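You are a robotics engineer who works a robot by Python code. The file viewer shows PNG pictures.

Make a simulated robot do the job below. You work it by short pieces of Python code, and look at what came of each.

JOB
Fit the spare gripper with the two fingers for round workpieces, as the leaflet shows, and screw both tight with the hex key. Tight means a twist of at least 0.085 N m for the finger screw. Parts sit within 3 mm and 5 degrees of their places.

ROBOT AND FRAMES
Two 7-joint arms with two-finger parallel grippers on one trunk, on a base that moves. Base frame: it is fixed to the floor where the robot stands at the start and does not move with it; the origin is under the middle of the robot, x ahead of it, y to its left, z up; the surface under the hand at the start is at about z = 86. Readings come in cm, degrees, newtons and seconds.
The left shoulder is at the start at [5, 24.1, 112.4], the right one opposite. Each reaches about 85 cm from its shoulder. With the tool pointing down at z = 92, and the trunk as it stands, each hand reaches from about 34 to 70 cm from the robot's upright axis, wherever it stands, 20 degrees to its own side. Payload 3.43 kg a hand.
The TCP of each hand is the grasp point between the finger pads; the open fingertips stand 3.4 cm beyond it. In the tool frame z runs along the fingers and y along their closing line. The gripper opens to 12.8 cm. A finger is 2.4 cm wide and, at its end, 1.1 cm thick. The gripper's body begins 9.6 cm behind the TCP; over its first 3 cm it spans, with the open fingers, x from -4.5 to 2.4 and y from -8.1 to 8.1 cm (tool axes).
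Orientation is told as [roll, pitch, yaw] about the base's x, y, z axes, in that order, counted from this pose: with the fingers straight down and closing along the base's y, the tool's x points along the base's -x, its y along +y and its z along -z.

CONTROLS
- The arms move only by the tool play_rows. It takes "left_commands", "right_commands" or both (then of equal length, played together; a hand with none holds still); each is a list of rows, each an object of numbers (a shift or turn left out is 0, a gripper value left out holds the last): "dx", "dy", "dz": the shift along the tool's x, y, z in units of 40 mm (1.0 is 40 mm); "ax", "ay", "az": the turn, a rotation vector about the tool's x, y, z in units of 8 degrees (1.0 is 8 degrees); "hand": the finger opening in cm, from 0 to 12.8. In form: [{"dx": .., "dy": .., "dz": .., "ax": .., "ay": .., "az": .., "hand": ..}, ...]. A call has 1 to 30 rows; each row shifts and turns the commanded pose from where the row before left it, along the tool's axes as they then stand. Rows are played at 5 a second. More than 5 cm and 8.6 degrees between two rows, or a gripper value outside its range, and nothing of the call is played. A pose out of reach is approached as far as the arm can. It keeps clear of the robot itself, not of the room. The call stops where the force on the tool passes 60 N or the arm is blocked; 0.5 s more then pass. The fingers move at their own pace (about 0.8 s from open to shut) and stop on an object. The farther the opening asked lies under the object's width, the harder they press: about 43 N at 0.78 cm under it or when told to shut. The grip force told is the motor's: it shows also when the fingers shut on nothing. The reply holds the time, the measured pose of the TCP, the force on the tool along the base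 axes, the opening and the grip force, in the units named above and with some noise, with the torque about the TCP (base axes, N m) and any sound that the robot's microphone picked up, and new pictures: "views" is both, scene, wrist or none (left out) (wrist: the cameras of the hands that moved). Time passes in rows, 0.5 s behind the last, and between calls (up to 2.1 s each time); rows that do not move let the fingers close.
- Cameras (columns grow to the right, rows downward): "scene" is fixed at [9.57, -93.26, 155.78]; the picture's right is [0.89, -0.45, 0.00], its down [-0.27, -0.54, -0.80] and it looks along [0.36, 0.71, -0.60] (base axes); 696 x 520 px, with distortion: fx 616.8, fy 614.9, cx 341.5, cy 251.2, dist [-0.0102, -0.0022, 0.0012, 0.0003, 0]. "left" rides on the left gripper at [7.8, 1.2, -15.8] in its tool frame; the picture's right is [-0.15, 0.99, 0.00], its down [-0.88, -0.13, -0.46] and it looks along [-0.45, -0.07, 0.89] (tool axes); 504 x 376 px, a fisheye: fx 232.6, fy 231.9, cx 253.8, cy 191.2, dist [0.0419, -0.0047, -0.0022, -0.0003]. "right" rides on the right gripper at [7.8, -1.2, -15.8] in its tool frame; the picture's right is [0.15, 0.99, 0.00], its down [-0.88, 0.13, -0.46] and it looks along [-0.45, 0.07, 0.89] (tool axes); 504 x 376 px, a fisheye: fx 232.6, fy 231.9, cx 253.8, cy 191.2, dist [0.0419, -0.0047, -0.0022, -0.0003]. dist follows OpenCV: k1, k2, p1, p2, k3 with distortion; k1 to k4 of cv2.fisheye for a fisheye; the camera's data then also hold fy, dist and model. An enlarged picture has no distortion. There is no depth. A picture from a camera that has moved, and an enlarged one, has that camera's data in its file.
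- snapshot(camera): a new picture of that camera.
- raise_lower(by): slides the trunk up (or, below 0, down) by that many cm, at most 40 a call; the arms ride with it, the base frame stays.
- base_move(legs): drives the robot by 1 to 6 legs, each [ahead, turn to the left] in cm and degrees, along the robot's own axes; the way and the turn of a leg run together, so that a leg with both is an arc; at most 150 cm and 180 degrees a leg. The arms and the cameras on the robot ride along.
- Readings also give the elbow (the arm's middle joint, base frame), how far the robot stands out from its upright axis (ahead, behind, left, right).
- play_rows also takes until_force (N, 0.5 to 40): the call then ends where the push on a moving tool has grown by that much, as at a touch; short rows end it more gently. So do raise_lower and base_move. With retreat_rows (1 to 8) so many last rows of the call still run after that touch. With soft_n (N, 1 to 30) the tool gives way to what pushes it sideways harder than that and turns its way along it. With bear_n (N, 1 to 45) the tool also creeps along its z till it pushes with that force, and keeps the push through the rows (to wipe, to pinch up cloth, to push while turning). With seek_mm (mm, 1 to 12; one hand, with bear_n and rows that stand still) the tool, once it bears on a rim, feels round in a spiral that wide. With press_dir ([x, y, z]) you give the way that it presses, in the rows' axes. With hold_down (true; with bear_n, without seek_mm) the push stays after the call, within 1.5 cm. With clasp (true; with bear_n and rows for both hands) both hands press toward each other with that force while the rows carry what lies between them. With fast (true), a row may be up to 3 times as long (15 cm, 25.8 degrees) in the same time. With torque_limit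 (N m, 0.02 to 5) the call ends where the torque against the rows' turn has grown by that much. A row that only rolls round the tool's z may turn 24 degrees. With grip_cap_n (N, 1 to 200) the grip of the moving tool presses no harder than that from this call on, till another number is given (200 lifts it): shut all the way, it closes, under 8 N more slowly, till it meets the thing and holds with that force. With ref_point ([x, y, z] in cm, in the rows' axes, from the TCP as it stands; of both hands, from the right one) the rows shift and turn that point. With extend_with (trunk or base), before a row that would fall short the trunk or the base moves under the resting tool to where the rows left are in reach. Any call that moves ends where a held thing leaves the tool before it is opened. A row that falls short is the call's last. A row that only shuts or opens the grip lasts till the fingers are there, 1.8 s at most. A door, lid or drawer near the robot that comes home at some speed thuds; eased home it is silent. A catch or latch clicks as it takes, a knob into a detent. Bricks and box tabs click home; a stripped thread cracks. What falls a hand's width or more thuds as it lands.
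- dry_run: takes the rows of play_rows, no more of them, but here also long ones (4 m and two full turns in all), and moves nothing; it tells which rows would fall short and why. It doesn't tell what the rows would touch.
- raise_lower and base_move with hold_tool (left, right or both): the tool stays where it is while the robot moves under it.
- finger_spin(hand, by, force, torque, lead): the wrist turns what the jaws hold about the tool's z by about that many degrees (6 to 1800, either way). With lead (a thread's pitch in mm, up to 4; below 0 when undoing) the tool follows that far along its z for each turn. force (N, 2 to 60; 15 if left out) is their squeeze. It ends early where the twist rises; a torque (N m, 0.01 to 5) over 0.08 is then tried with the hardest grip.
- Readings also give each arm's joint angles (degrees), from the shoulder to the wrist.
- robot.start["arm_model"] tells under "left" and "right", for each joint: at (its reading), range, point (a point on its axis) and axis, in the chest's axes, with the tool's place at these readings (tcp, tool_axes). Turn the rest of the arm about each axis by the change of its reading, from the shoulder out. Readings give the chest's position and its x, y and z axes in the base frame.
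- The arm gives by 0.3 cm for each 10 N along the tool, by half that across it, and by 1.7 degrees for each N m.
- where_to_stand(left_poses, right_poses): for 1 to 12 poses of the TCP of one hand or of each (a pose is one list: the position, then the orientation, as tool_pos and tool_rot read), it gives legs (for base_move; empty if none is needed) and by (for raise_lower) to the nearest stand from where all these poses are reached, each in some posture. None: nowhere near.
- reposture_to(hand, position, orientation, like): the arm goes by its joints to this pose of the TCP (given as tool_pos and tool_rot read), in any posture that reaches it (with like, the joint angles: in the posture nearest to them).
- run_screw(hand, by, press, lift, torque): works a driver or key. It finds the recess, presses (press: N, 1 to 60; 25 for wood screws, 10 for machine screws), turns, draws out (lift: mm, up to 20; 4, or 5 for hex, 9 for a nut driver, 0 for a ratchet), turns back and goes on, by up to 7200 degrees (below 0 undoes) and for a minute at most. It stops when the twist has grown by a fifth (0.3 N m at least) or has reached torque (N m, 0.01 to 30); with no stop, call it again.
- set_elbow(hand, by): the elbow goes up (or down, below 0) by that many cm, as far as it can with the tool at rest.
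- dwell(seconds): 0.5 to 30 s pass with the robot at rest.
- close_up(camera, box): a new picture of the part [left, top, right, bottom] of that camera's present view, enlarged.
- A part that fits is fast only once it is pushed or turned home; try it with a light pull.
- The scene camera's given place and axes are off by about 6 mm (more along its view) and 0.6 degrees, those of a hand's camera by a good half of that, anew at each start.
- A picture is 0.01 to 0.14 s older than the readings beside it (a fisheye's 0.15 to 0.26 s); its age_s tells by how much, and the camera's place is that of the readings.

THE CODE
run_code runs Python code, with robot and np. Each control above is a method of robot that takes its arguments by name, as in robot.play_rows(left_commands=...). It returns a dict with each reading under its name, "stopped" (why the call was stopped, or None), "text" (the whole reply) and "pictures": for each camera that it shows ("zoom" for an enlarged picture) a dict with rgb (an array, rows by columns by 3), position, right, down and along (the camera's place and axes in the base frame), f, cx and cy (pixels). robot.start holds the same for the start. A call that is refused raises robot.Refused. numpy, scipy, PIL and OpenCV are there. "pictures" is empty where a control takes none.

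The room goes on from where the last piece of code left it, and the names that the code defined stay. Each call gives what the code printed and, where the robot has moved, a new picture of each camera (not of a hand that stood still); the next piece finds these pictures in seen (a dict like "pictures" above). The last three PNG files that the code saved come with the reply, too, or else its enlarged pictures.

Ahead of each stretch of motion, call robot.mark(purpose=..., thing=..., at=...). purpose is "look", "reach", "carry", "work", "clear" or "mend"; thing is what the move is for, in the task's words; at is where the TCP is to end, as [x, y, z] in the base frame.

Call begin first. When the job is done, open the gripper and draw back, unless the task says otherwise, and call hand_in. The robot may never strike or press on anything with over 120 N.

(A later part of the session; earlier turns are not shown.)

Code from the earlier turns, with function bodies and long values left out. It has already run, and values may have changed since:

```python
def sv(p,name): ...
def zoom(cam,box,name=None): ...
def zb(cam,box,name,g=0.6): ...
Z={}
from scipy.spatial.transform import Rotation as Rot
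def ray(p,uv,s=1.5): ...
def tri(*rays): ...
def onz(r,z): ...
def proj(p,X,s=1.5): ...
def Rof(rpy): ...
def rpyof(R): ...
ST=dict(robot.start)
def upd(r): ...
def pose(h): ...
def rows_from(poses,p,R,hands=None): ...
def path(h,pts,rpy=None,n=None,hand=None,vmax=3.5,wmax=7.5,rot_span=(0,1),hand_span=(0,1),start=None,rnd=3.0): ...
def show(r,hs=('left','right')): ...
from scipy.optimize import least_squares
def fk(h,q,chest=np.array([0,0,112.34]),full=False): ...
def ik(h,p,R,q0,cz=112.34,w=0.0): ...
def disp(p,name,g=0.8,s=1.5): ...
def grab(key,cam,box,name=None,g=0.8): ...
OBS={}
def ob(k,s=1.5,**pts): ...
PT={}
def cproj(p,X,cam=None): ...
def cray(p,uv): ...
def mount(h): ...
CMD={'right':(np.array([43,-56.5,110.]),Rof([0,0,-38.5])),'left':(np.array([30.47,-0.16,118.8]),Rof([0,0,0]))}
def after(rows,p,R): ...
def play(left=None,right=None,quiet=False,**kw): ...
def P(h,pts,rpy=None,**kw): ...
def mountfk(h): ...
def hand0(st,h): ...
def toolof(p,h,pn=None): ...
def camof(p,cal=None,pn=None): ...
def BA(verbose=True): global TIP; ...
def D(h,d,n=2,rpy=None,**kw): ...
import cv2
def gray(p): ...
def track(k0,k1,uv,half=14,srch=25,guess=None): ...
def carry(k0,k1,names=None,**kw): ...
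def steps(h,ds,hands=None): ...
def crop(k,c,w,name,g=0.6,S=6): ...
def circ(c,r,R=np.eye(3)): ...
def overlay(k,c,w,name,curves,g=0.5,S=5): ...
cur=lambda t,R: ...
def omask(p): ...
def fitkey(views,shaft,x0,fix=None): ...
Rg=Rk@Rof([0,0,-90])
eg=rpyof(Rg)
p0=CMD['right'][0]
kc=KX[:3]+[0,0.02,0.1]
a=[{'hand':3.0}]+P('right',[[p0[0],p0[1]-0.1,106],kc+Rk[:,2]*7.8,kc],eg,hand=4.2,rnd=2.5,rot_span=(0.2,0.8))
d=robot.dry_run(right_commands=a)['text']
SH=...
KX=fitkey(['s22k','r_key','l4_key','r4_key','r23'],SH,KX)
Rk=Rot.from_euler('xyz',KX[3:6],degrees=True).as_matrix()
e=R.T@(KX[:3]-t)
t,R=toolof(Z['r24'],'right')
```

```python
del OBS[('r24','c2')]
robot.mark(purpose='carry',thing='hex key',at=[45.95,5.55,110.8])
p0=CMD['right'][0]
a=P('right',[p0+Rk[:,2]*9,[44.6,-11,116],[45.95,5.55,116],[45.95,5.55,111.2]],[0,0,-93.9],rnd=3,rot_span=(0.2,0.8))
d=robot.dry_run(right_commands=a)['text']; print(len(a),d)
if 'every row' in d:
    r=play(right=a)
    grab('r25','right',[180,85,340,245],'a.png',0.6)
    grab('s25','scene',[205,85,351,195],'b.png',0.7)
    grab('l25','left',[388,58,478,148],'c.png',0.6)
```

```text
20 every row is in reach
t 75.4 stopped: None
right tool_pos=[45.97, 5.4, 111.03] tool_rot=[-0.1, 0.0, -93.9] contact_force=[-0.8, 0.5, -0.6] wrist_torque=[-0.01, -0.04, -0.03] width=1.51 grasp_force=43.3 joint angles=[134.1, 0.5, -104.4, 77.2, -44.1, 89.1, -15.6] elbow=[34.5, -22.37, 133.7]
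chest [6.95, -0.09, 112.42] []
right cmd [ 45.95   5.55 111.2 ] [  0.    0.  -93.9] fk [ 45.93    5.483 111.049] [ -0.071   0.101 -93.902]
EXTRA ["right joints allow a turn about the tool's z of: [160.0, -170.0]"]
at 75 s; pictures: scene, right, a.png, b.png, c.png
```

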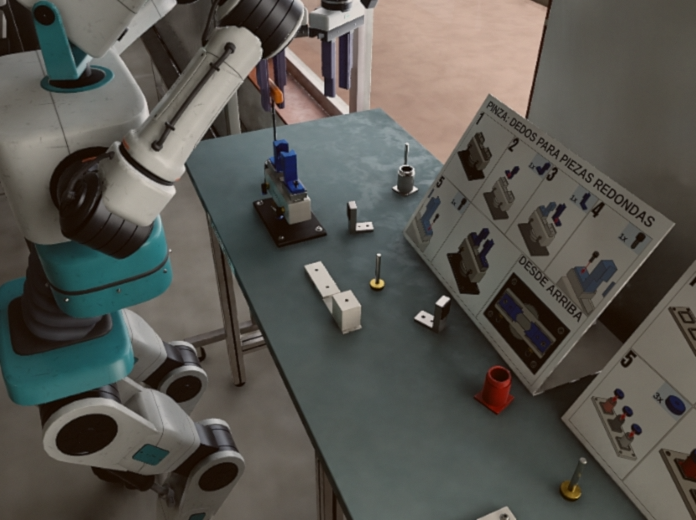

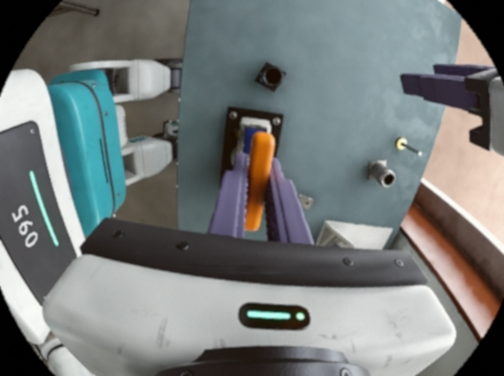

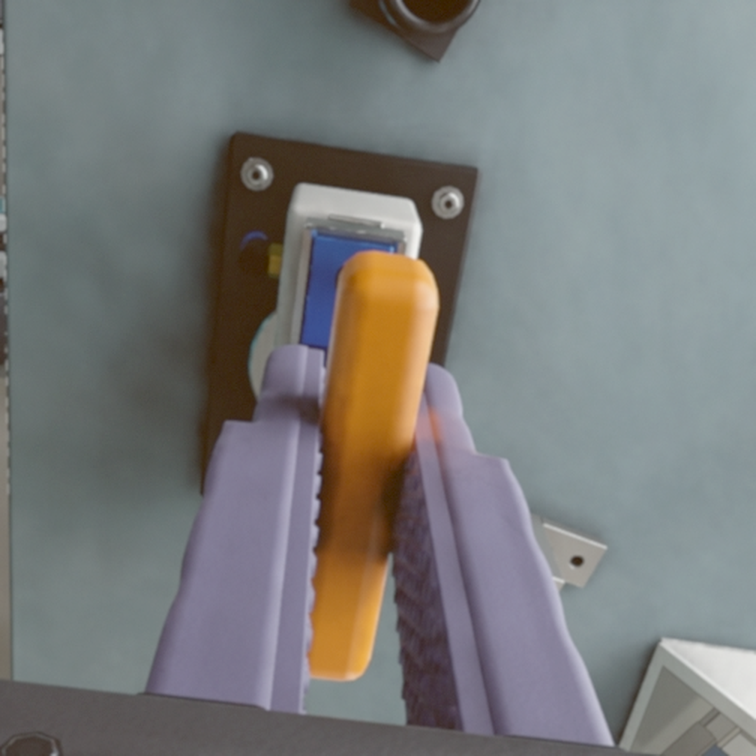

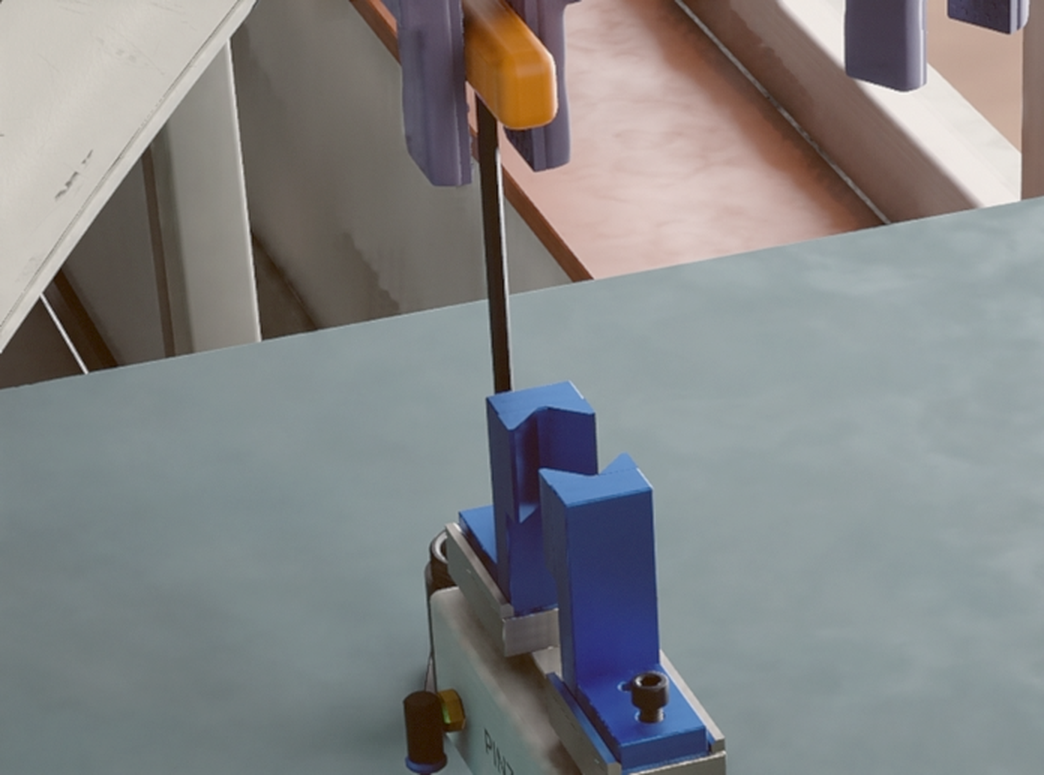

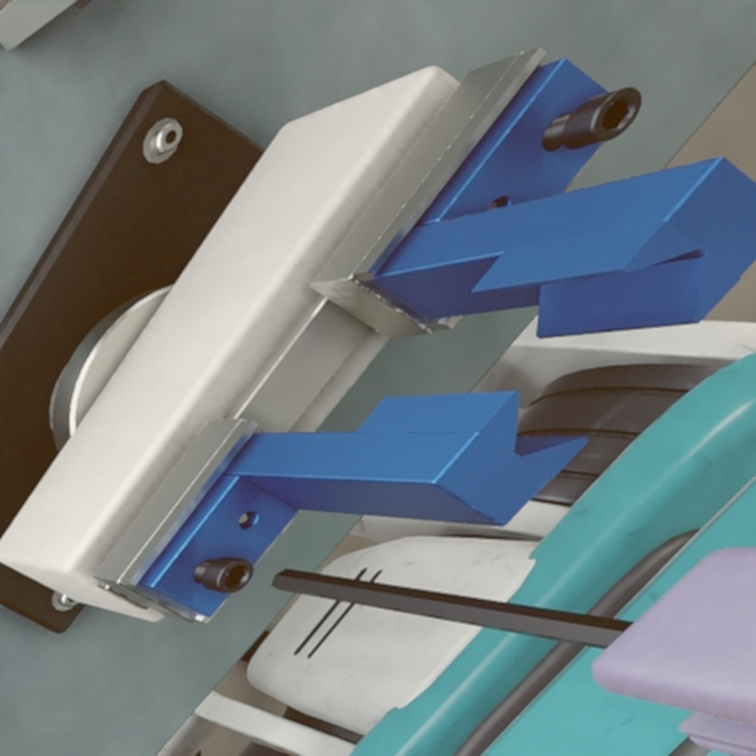

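```python
ob('r25',bolt1=(256,174.5),bolt4=(449,204.5),g1h1=(576.5,561)); ob('l25',sL=(236,576),sR=(619,112.5),bolt3=(170.5,136)); ob('s25',sR=(650,682))
BA(['sL','sR','fL','fR'])
t,R=toolof(Z['r25'],'right'); print(t,rpyof(R))
def plane(k,a,b):
    o,d1=cray(Z[k],a); _,d2=cray(Z[k],b); n=np.cross(d1,d2); n/=np.linalg.norm(n); return n,n@o
def line(p1,p2):
    return lambda z: np.linalg.solve(np.array([p1[0],p2[0],[0,0,1]]),[p1[1],p2[1],z])
Ln=line(plane('s25',(488.5,130),(502.5,380)),plane('l25',(300,582.5),(600,630)))
for z in(98,99.5,105,111): print(Ln(z),R.T@(Ln(z)-t))
for L in(11.4,11.6,11.8,12): print(L,cproj(Z['l25'],t+R@[0,0,L]))
ax=lambda t,R,dx,dy:np.array([t+R@np.array([dx,dy,z]) for z in np.linspace(3,11.6,40)])
overlay('l25',(280,580),90,'a.png',[(ax(t,R,0,0),'red'),(circ(PT['sL'],.45),'lime')])
overlay('s25',(495,265),150,'b.png',[(ax(t,R,0,0),'red')],S=3)
```

```text
resid r1_key ah1 [-3.488  0.903]
resid l4_key c1 [-1.959  2.662]
resid r15 scr1 [0.226 2.734]
rms 0.675610327161447 tip [1.172 0.101 3.409 0.004]
scene [-0.825  0.378 -0.106 -0.415  0.034 -1.025 -0.073]
left [ 0.006 -0.009 -0.115 -0.048 -0.072  0.014  0.039]
right [-0.137  0.141  0.118 -0.184  0.336 -0.368  0.043]
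('left', 75.4) [ 0.006 -0.011  0.02   0.018 -0.007 -0.01 ]
('right', 75.4) [-0.033 -0.055 -0.001  0.045 -0.017  0.022]
sL [45.945  5.545 98.033] [0.023 0.018 0.063]
sR [45.223 -5.68  98.016] [0.026 0.026 0.058]
fL [45.916  5.547 96.934] [0.024 0.021 0.058]
fR [45.202 -5.597 96.918] [0.017 0.019 0.055]
[ 45.975   5.36  111.059] [ -0.028   0.018 -93.902]
[45.901  5.44  98.   ] [ 0.07  -0.073 13.059]
[45.909  5.418 99.5  ] [ 0.049 -0.064 11.559]
[ 45.939   5.336 105.   ] [-0.029 -0.032  6.059]
[ 45.971   5.247 111.   ] [-0.114  0.004  0.059]
11.4 [290.672 578.466]
11.6 [284.044 577.313]
11.8 [277.525 576.179]
12 [271.113 575.064]
at 75 s; pictures: a.png, b.png
```

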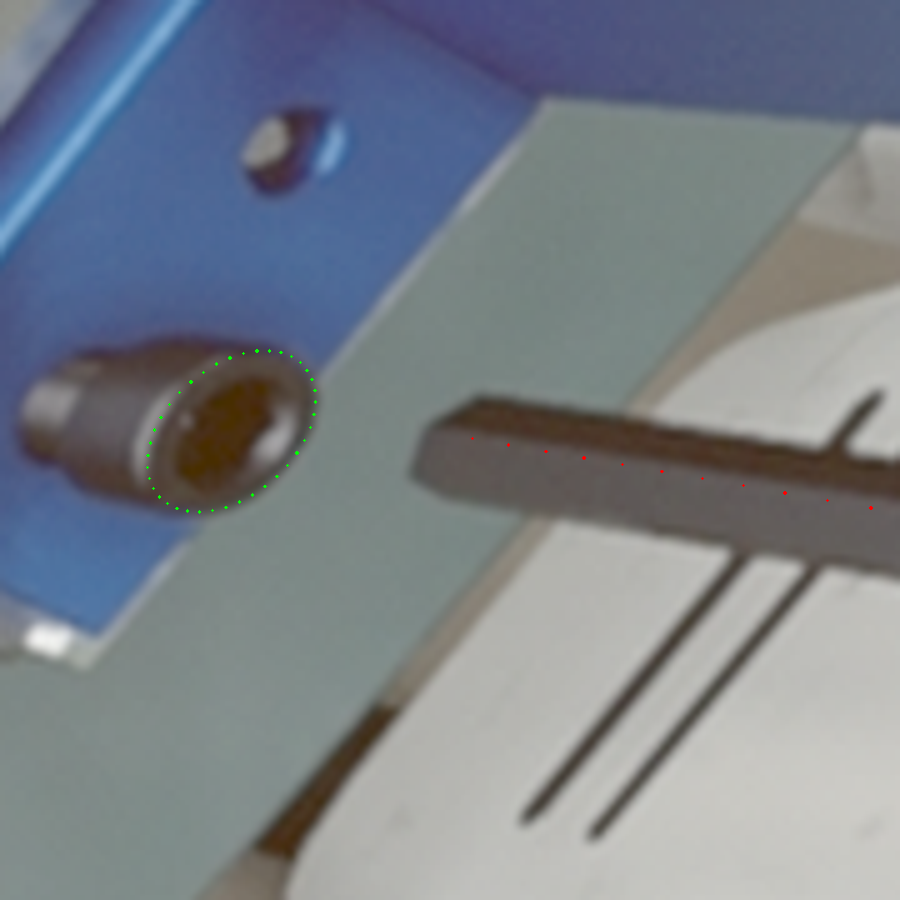

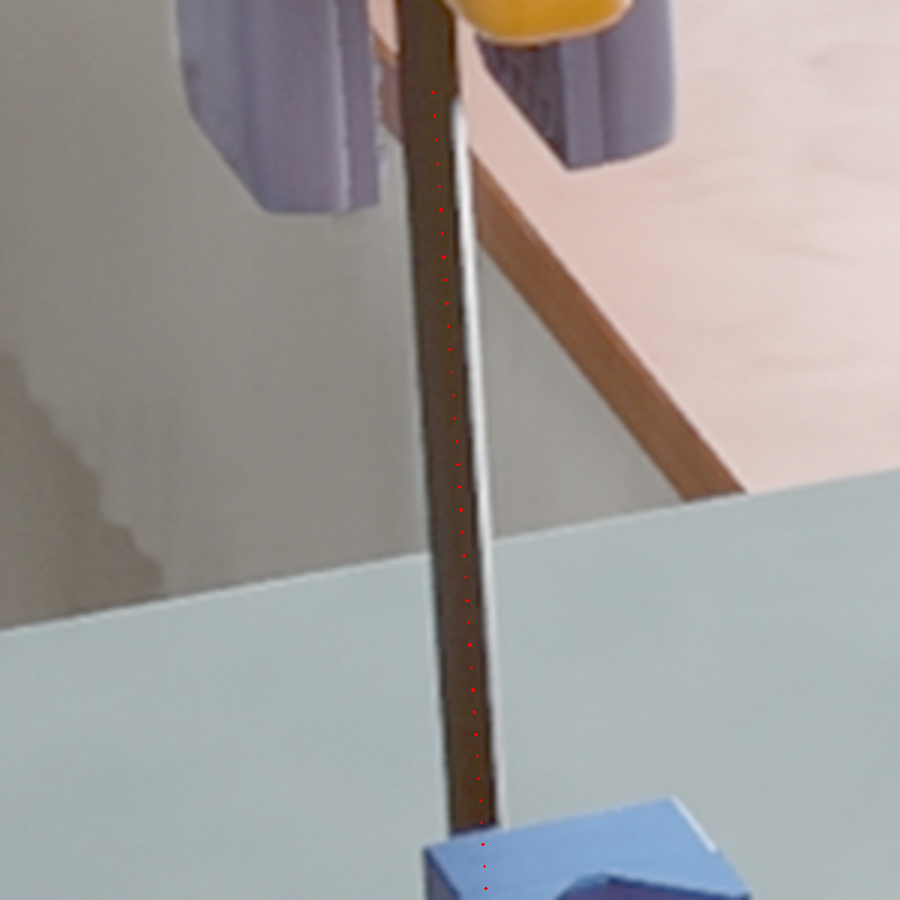

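```python
r=play(right=D('right',[0.02,0.13,-0.8]))
grab('l26','left',[388,58,478,148]); grab('r26','right',[180,85,340,245]); grab('s26','scene',[205,85,351,195])
carry('r25','r26'); carry('l25','l26',['sR','bolt3'])
BA([])
t,R=toolof(Z['r26'],'right'); KT=np.array([0.05,-0.05,11.72]); e=t+R@KT-PT['sL']; print('tip-head',e)
overlay('l26',(260,580),90,'a.png',[(ax(t,R,0,0),'red'),(circ(PT['sL'],.45),'lime')])
if np.hypot(*e[:2])<0.12 and 0.3<e[2]<1:
    robot.mark(purpose='work',thing='finger screw (first), with the hex key',at=[45.95,5.55,108.9])
    r=upd(robot.run_screw(hand='right',by=3600,press=10,lift=5,torque=0.15)); print(r['text'])
    CMD['right']=hand0(ST,'right')
    grab('l27','left',[388,58,478,148],'b.png',0.6); grab('s27','scene',[205,85,351,195],'c.png',0.7)
```

```text
t 76.2 stopped: None
right tool_pos=[45.96, 5.54, 110.35] tool_rot=[-0.1, 0.0, -93.9] contact_force=[-0.1, 0.0, 0.0] wrist_torque=[-0.02, 0.01, -0.02] width=1.51 grasp_force=43.0 joint angles=[133.6, 0.4, -104.7, 78.0, -44.6, 88.1, -15.2] elbow=[34.6, -22.2, 133.4]
chest [6.94, -0.1, 112.42] []
right cmd [ 45.97   5.68 110.4 ] [  0.    0.  -93.9] fk [ 45.963   5.611 110.304] [  0.029   0.066 -93.867]
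EXTRA ["right joints allow a turn about the tool's z of: [160.0, -170.0]"]
r26 bolt1 [254.3 181.4] 0.98
r26 bolt4 [450.7 211.3] 0.98
r26 g1h1 [579.3 572.2] 0.96
l26 sR [618.8 112.4] 1.0
l26 bolt3 [170.5 136. ] 1.0
resid r1_key ah1 [-3.533  0.904]
resid l4_key c1 [-1.955  2.665]
resid r15 scr1 [0.226 2.718]
rms 0.6706059071071575 tip [1.172 0.101 3.409 0.004]
scene [-0.824  0.376 -0.11  -0.413  0.038 -1.024 -0.074]
left [ 0.005 -0.007 -0.119 -0.048 -0.073  0.017  0.034]
right [-0.143  0.149  0.118 -0.187  0.334 -0.368  0.043]
tip-head [-0.03   0.014  0.584]
time: 140.2
left_tool_pos: [64.88, 16.99, 106.19]
left_tool_rot: [0.0, 0.2, 118.1]
left_contact_force: [-0.1, -0.4, 0.2]
left_wrist_torque: [0.01, -0.03, -0.02]
left_width: 4.22
left_grasp_force: 0.1
left_joint angles: [117.4, 18.0, -111.2, 54.9, -61.9, 95.4, -28.5]
left_elbow: [38.95, 31.81, 125.7]
right_tool_pos: [45.89, 5.59, 110.08]
right_tool_rot: [-0.5, 0.0, 92.8]
right_contact_force: [-0.8, 0.1, 0.1]
right_wrist_torque: [0.0, -0.01, 0.0]
right_width: 1.51
right_grasp_force: 43.5
right_joint angles: [144.5, -3.7, -119.1, 79.2, -29.7, 79.9, 149.1]
right_elbow: [30.91, -20.4, 137.16]
trunk travel left (down, up): [-29.7, 10.4]
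robot x, y, heading: [7.03, 0.26, 0.2]
stands out: [64.7, 28.0, 39.1, 29.7]
chest position: [7.1, 0.07, 112.54]
chest axes: [[1.0, 0.0, -0.0001], [0.0, 1.0, -0.0001], [0.0001, 0.0001, 1.0]]
turned: 852.0
at 140 s; pictures: scene, right, a.png, b.png, c.png
```

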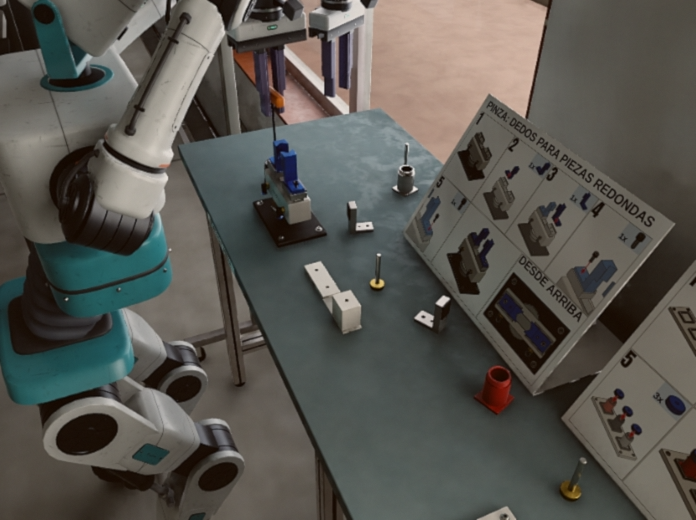

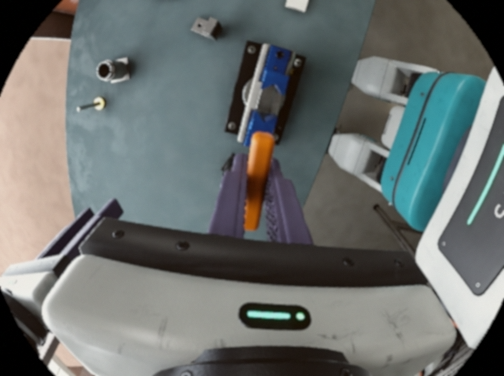

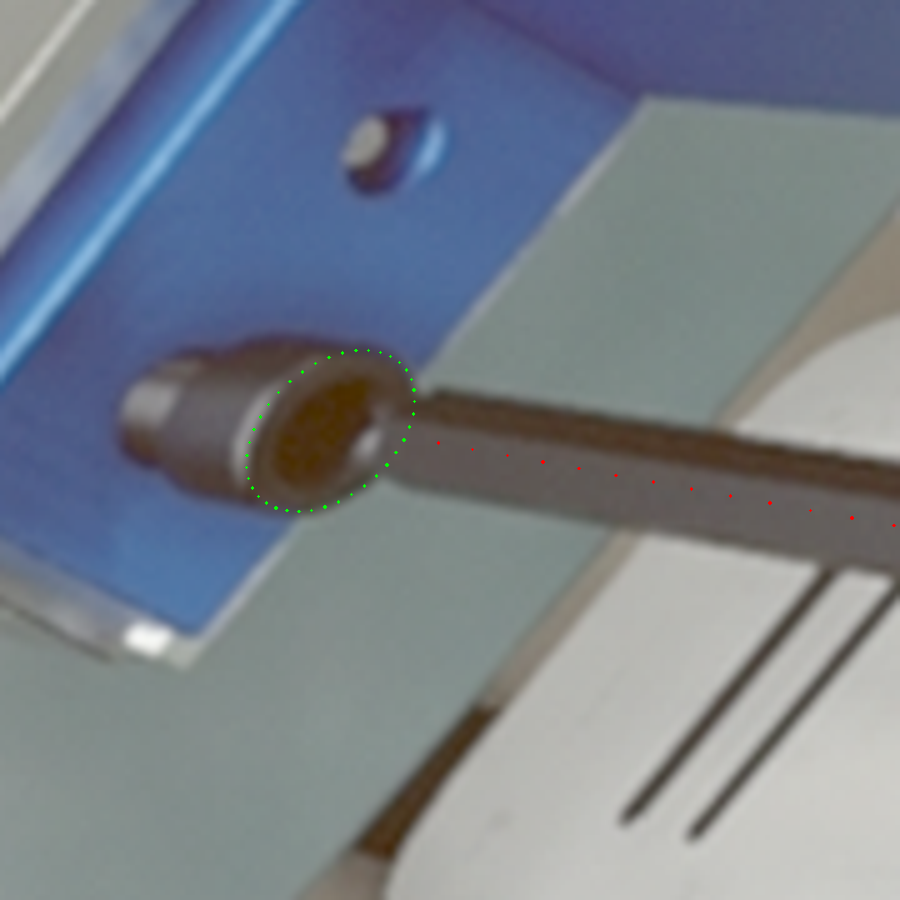

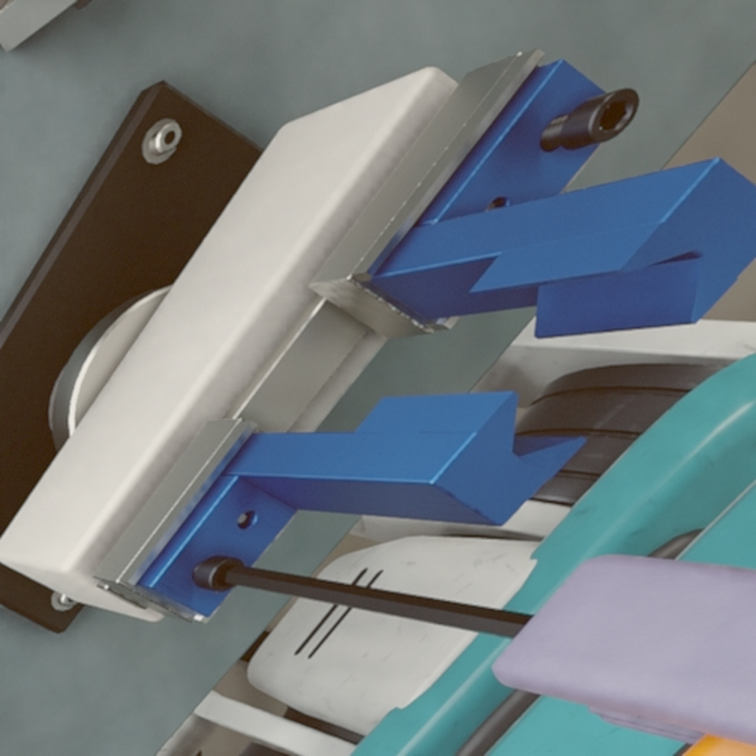

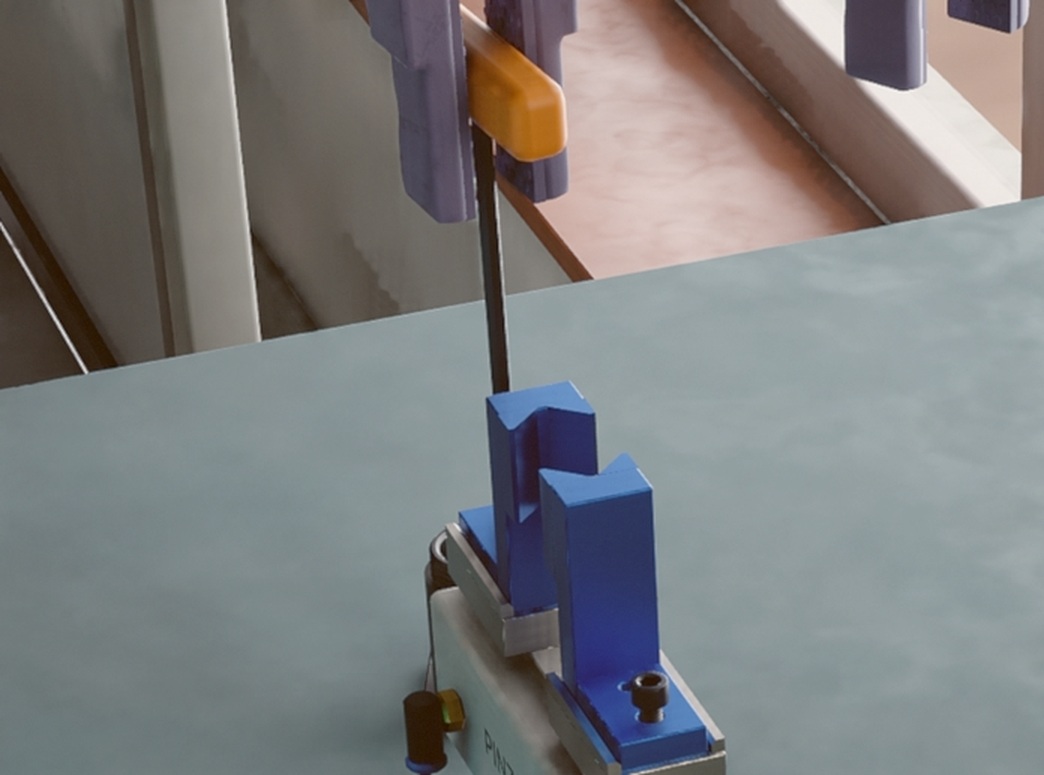

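```python
grab('r27','right',[190,30,340,180],'b.png',0.6)
carry('l25','l27',['sR','bolt3'])
t,R=toolof(Z['r27'],'right'); print(t,rpyof(R),t+R@KT)
print({n:cproj(Z['r27'],PT[n]).round(1) for n in('bolt1','bolt2','bolt3','bolt4','sR')})
BA([])
overlay('l27',(240,575),75,'a.png',[(ax(t,R,0,0),'red'),(circ(PT['sL'],.45),'lime'),(circ(PT['fL']+[0.03,0,0.6],.45),'yellow'),(circ(PT['fL']+[0.03,0,0.0],.45),'cyan')],S=6)
```

```text
l27 sR [616.3 113.9] 0.98
l27 bolt3 [169.3 136.8] 0.98
[ 45.916   5.583 110.076] [-0.503 -0.014 92.796] [46.071  5.543 98.357]
{'bolt1': array([406.6, 579.9]), 'bolt2': array([518. , 221.6]), 'bolt3': array([311. , 155.5]), 'bolt4': array([228.8, 531.8]), 'sR': array([441.7, 180.1])}
resid r1_key ah1 [-3.515  0.907]
resid l4_key c1 [-1.967  2.671]
resid r15 scr1 [0.232 2.719]
rms 0.6682224249933194 tip [1.172 0.101 3.409 0.004]
scene [-0.824  0.376 -0.11  -0.414  0.038 -1.023 -0.08 ]
left [ 0.005  0.003 -0.117 -0.051 -0.072  0.015  0.028]
right [-0.141  0.149  0.117 -0.187  0.334 -0.37   0.045]
at 140 s; pictures: b.png, a.png
```

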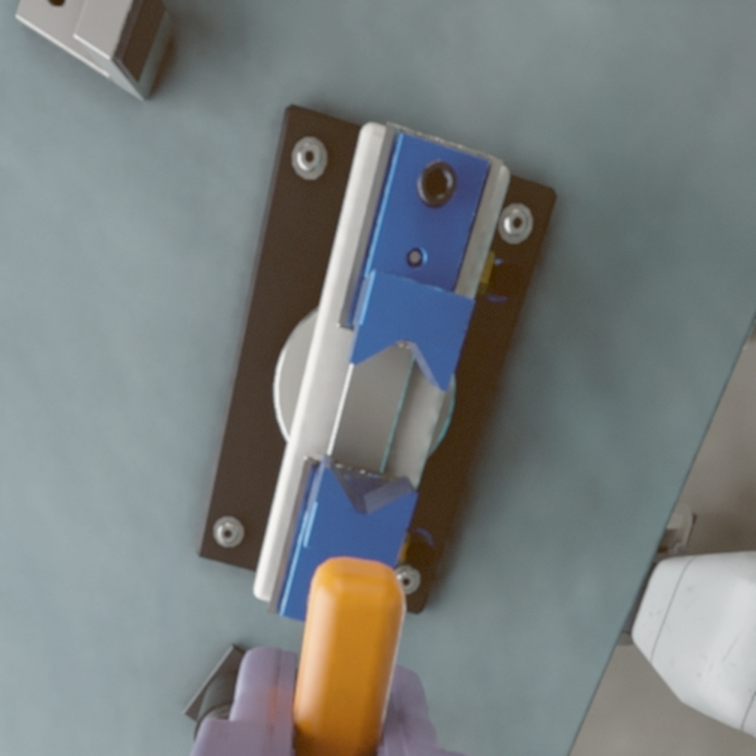

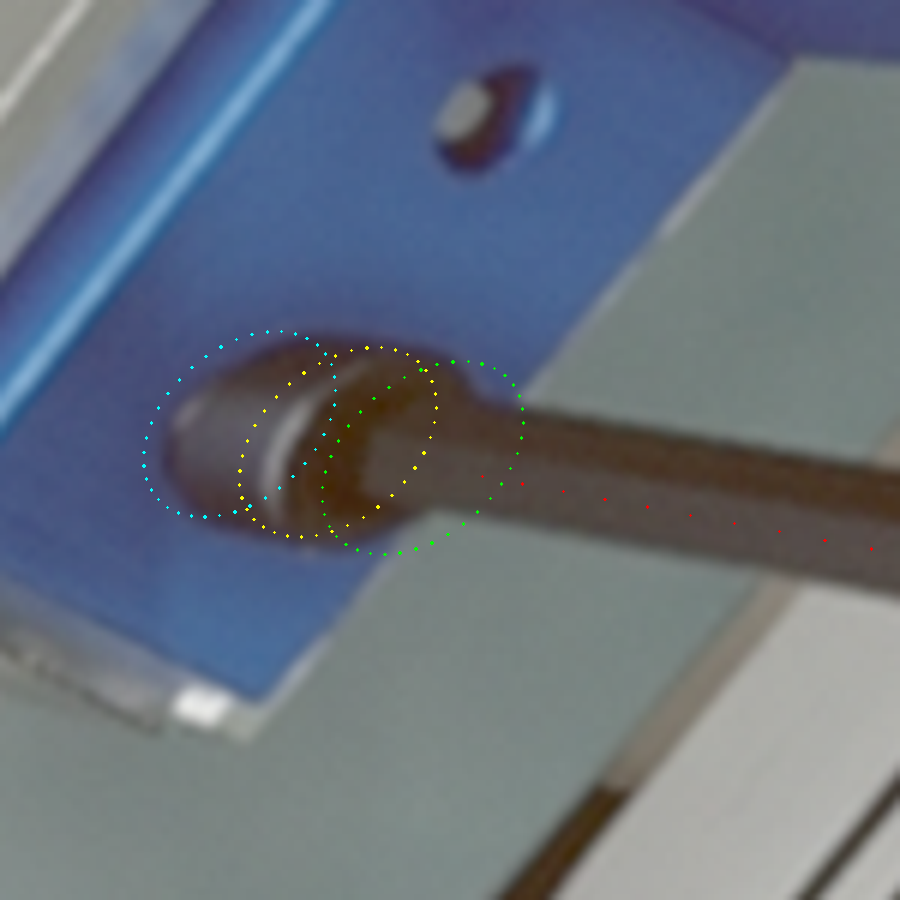

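```python
ob('r27',bolt2=(517,222),bolt3=(309.5,156.5),bolt4=(227,533),bolt1=(406,581),sR=(437,182.5))
BA(['sR','sL','holeL','holeR'])
t,R=toolof(Z['r27'],'right'); print(t,rpyof(R),t+R@KT)
def shaftplane(k,a,b,w=16,n=25):
    G=cv2.GaussianBlur(gray(Z[k]),(0,0),0.6); a=np.array(a,float);b=np.array(b,float); d=(b-a)/np.linalg.norm(b-a); nn=np.array([-d[1],d[0]])
    from scipy.ndimage import map_coordinates
    ts=np.linspace(0,1,n); off=[];wd=[]
    s=np.arange(-w,w+.01,.25)
    for q in ts:
        U=(a+(b-a)*q+s[:,None]*nn+.5)/1.5-.5; v=map_coordinates(G,[U[:,1],U[:,0]],order=1); dv=np.gradient(v); m=len(s)//2
        i=np.argmin(dv[:m]); j=m+np.argmax(dv[m:]); off.append((s[i]+s[j])/2); wd.append(s[j]-s[i])
    off=np.array(off); c=least_squares(lambda c:c[0]+c[1]*ts-off,[0,0],loss='cauchy',f_scale=.4).x
    A,B=a+nn*c[0],b+nn*(c[0]+c[1]); print(k,A,B,np.median(wd[:6]),np.median(wd[-6:]))
    return plane(k,A,B)
Ln=line(shaftplane('s27',(487,200),(499.5,380)),shaftplane('l27',(265,579),(505,622),20))
for z in(97.8,98.4,105,110): print(Ln(z),R.T@(Ln(z)-t),cproj(Z['l27'],Ln(z)))
overlay('s27',(495,265),150,'b.png',[(ax(t,R,0,0),'red')],S=3)
grab('r27b','right',[180,85,340,245],'a.png',0.6)
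```

```text
resid r1_key ah1 [-3.47   0.907]
resid l4_key c1 [-1.973  2.686]
resid r15 scr1 [0.251 2.613]
rms 0.6684077382701994 tip [1.172 0.101 3.408 0.006]
scene [-0.828  0.377 -0.101 -0.415  0.028 -1.018 -0.089]
left [ 0.007  0.002 -0.113 -0.052 -0.073  0.031 -0.012]
right [-0.135  0.14   0.124 -0.182  0.334 -0.377  0.069]
('left', 140.2) [-0.048  0.04   0.014 -0.017 -0.043  0.03 ]
('right', 140.2) [-0.004 -0.001 -0.027 -0.041 -0.028 -0.007]
sR [45.245 -5.653 98.025] [0.023 0.021 0.058]
sL [45.947  5.554 98.026] [0.022 0.017 0.062]
holeL [45.977  5.538 96.147] [0.022 0.023 0.055]
holeR [45.241 -5.621 96.144] [0.014 0.016 0.055]
[ 45.875   5.554 110.069] [-0.503 -0.01  92.77 ] [46.03   5.514 98.35 ]
s27 [485.573 200.099] [499.896 379.972] 18.0 17.625
l27 [264.934 579.369] [504.721 623.556] 21.5 26.0
[45.918  5.489 97.8  ] [ 0.069  0.067 12.269] [230.992 573.114]
[45.912  5.49  98.4  ] [ 0.068  0.068 11.669] [248.725 576.382]
[ 45.841   5.495 105.   ] [0.059 0.081 5.068] [518.748 626.14 ]
[ 45.787   5.498 110.   ] [0.052 0.091 0.068] [896.062 695.67 ]
at 140 s; pictures: b.png, a.png
```

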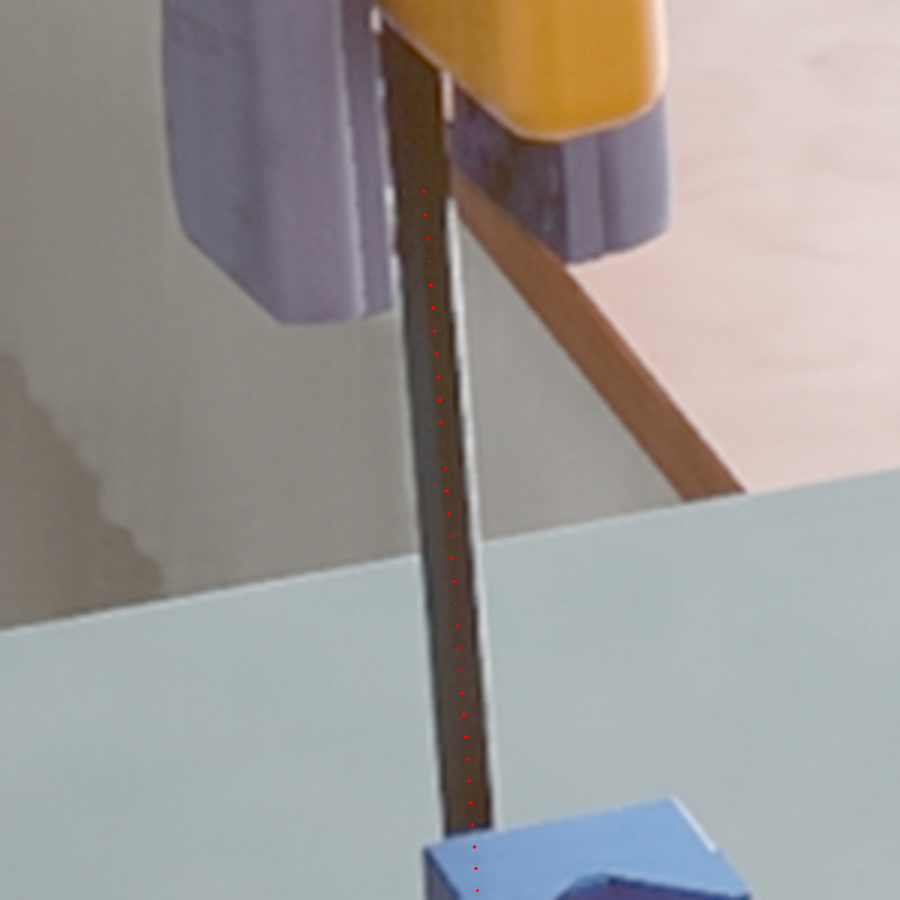

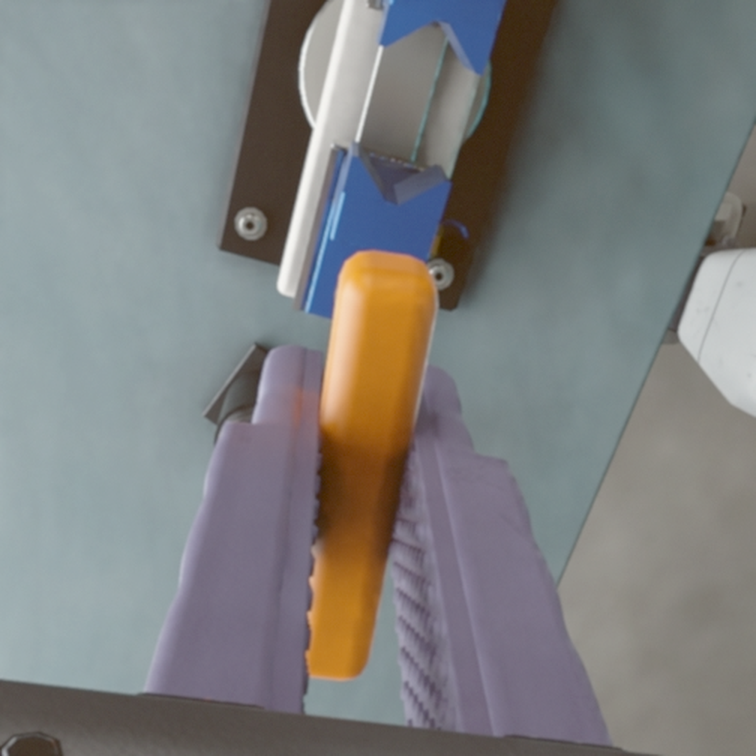

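```python
def upright(shift):
    t,R=CMD['right']; tip=t+R@np.array([0,0,11.72]); e=rpyof(R); Rn=Rof([0,0,e[2]])
    return rows_from([(tip+np.array(shift)-Rn@np.array([0,0,11.72]),Rn)],t,R)
r=play(right=upright([0.04,0.04,0]))
r=upd(robot.run_screw(hand='right',by=3600,press=10,lift=5,torque=0.15)); print(r['text'])
CMD['right']=hand0(ST,'right')
grab('l28','left',[388,58,478,148],'b.png',0.6); grab('s28','scene',[205,85,351,195],'c.png',0.7)
carry('l25','l28',['sR','bolt3']); BA([])
t,R=CMD['right']
overlay('l28',(240,575),75,'a.png',[(circ(PT['fL']+[0.03,0,0.6],.45),'yellow'),(circ(PT['fL']+[0.03,0,0.0],.45),'cyan')],S=6)
```

```text
t 140.8 stopped: None
right tool_pos=[46.02, 5.55, 110.21] tool_rot=[-0.1, -0.3, 92.8] contact_force=[0.2, 0.1, -0.2] wrist_torque=[0.0, -0.01, 0.02] width=1.51 grasp_force=42.8 joint angles=[144.0, -3.8, -119.1, 78.6, -29.5, 80.2, 148.7] elbow=[30.96, -20.31, 137.02]
chest [7.12, 0.06, 112.54] []
right cmd [ 46.058   5.631 110.076] [ 0.     0.    92.796] fk [ 45.951   5.641 110.009] [ 0.002 -0.242 92.925]
EXTRA ["right joints allow a turn about the tool's z of: [30.0, -340.0]"]
time: 196.9
left_tool_pos: [64.88, 16.98, 106.2]
left_tool_rot: [0.0, 0.2, 118.1]
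left_contact_force: [-0.4, 0.1, -0.2]
left_wrist_torque: [0.01, 0.0, -0.01]
left_width: 4.22
left_grasp_force: 0.1
left_joint angles: [117.3, 18.1, -111.2, 55.1, -61.9, 95.2, -28.4]
left_elbow: [38.95, 31.86, 125.81]
right_tool_pos: [45.87, 5.49, 109.88]
right_tool_rot: [-0.3, -0.3, 97.6]
right_contact_force: [-0.1, -1.2, -0.9]
right_wrist_torque: [-0.01, -0.02, 0.02]
right_width: 1.51
right_grasp_force: 43.1
right_joint angles: [147.3, -5.4, -123.6, 79.8, -24.6, 77.4, 140.9]
right_elbow: [29.78, -19.43, 138.14]
trunk travel left (down, up): [-29.8, 10.3]
robot x, y, heading: [7.03, 0.26, 0.2]
stands out: [64.7, 28.0, 39.2, 29.6]
chest position: [7.07, 0.0, 112.65]
chest axes: [[1.0, 0.0, 0.0], [0.0, 1.0, 0.0], [0.0, 0.0, 1.0]]
turned: 771.0
l28 sR [616.2 113.8] 0.99
l28 bolt3 [169.7 136.6] 0.98
resid r1_key ah1 [-3.464  0.908]
resid l4_key c1 [-1.977  2.687]
resid r15 scr1 [0.251 2.616]
rms 0.6662631265551263 tip [1.172 0.101 3.408 0.006]
scene [-0.828  0.378 -0.101 -0.416  0.028 -1.018 -0.091]
left [ 0.005  0.005 -0.111 -0.054 -0.073  0.029 -0.011]
right [-0.134  0.14   0.125 -0.182  0.334 -0.378  0.069]
at 197 s; pictures: scene, right, b.png, c.png, a.png
```

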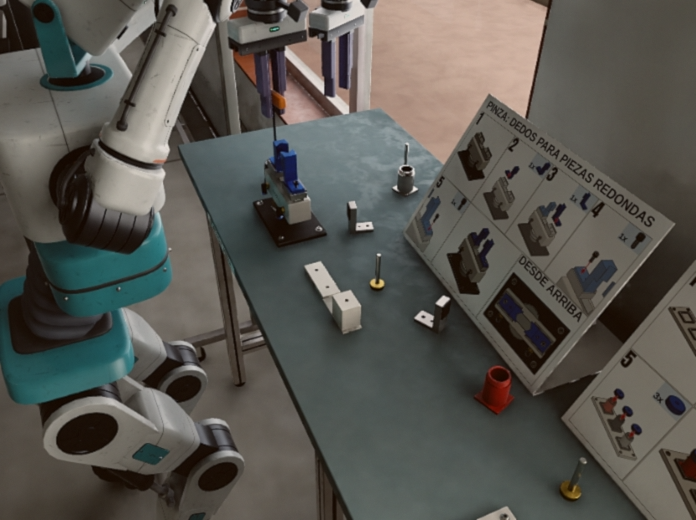

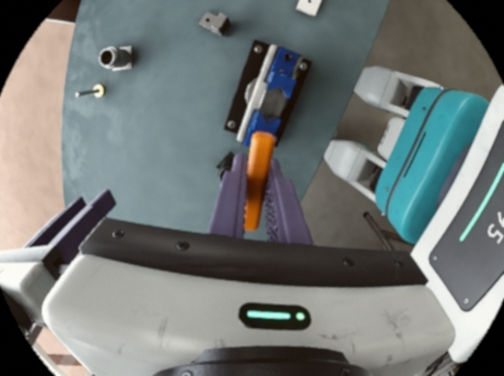

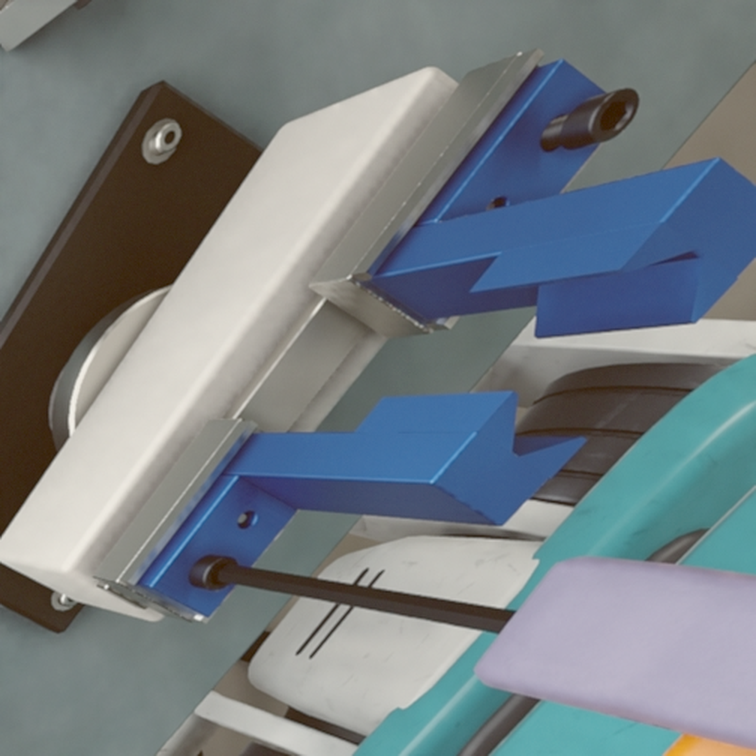

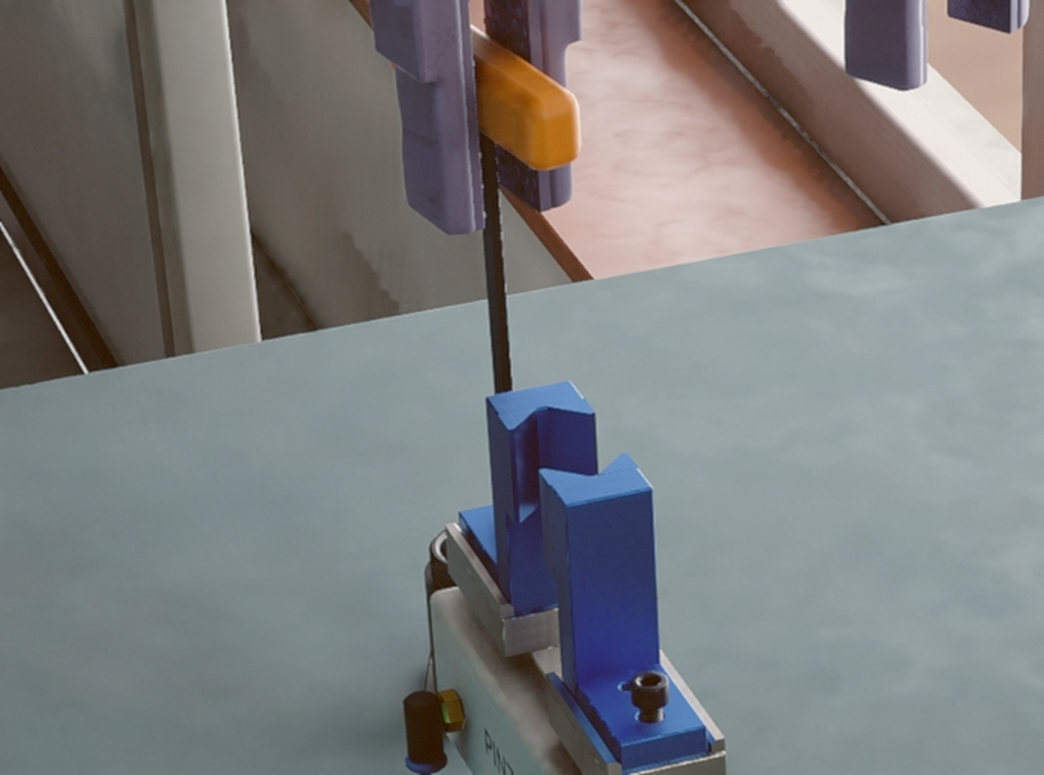

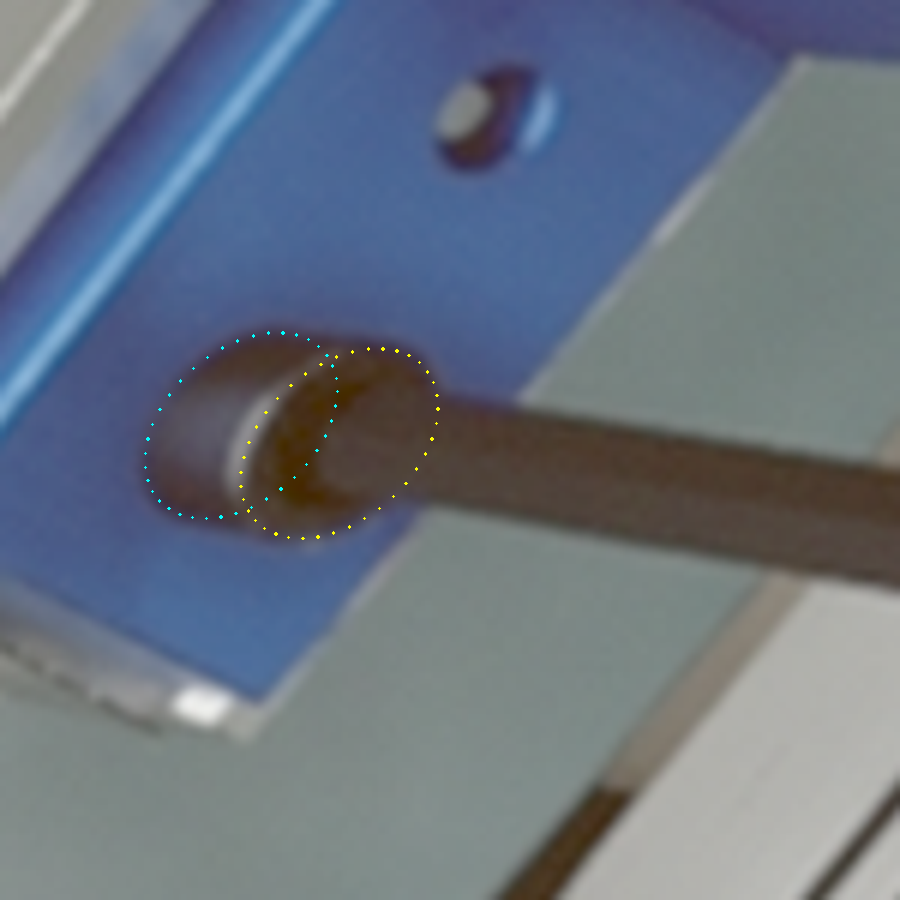

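```python
print(r['stopped'],{k:v for k,v in r.items() if k not in robot.start})
Ln=line(shaftplane('s28',(493,240),(502.5,380)),shaftplane('l28',(265,579),(490,619),20))
t,R=CMD['right']
for z in(97.5,98.1,105,110): print(Ln(z),R.T@(Ln(z)-t),cproj(Z['l28'],Ln(z)))
```

```text
None {'turned': 771.0}
s28 [491.955 240.071] [502.334 380.011] 18.5 18.5
l28 [264.963 579.21 ] [489.96  619.223] 20.5 25.0
[45.977  5.498 97.5  ] [ 0.056 -0.009 12.324] [220.73  571.343]
[45.973  5.496 98.1  ] [ 0.054 -0.007 11.724] [238.036 574.421]
[ 45.921   5.472 105.   ] [0.035 0.011 4.824] [517.112 624.052]
[ 45.883   5.455 110.   ] [ 0.021  0.024 -0.177] [895.668 691.375]
at 197 s; pictures: none, as the robot has not moved
```

```python
r=upd(robot.run_screw(hand='right',by=3600,press=10,lift=5,torque=0.15)); print(r['stopped']); print(r['text'])
CMD['right']=hand0(ST,'right')
grab('l29','left',[388,58,478,148],'b.png',0.6); grab('s29','scene',[205,85,351,195],'c.png',0.7)
carry('l25','l29',['sR','bolt3']); BA([])
overlay('l29',(240,575),75,'a.png',[(circ(PT['fL']+[0.03,0,0.6],.45),'yellow'),(circ(PT['fL']+[0.03,0,0.0],.45),'cyan')],S=6)
```

```text
the twist has grown
time: 208.6
left_tool_pos: [64.87, 16.99, 106.2]
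left_tool_rot: [0.1, 0.2, 118.1]
left_contact_force: [-0.7, 1.1, 0.3]
left_wrist_torque: [0.01, 0.03, 0.01]
left_width: 4.22
left_grasp_force: 0.0
left_joint angles: [117.3, 18.1, -111.2, 55.1, -61.9, 95.3, -28.4]
left_elbow: [38.95, 31.86, 125.81]
right_tool_pos: [45.91, 5.52, 109.12]
right_tool_rot: [-0.2, -0.3, 96.7]
right_contact_force: [-0.4, -0.2, -0.5]
right_wrist_torque: [0.01, 0.0, -0.03]
right_width: 1.51
right_grasp_force: 43.1
right_joint angles: [142.7, -3.1, -118.2, 80.4, -31.5, 78.9, 146.4]
right_elbow: [31.8, -20.73, 136.65]
trunk travel left (down, up): [-29.8, 10.3]
robot x, y, heading: [7.03, 0.26, 0.2]
stands out: [64.7, 28.0, 39.2, 29.7]
chest position: [7.07, 0.0, 112.63]
chest axes: [[1.0, 0.0, 0.0001], [0.0, 1.0, 0.0], [-0.0001, 0.0, 1.0]]
turned: 164.0
stopped: the twist has grown
l29 sR [620.5 111.3] 0.99
l29 bolt3 [170.8 135.5] 0.99
resid r1_key ah1 [-3.464  0.908]
resid l4_key c1 [-1.975  2.686]
resid r15 scr1 [0.252 2.612]
rms 0.6648620684454567 tip [1.172 0.101 3.408 0.006]
scene [-0.828  0.378 -0.101 -0.416  0.028 -1.018 -0.091]
left [ 0.006  0.004 -0.112 -0.053 -0.074  0.03  -0.013]
right [-0.134  0.14   0.124 -0.181  0.334 -0.378  0.069]
at 209 s; pictures: scene, right, b.png, c.png, a.png
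```

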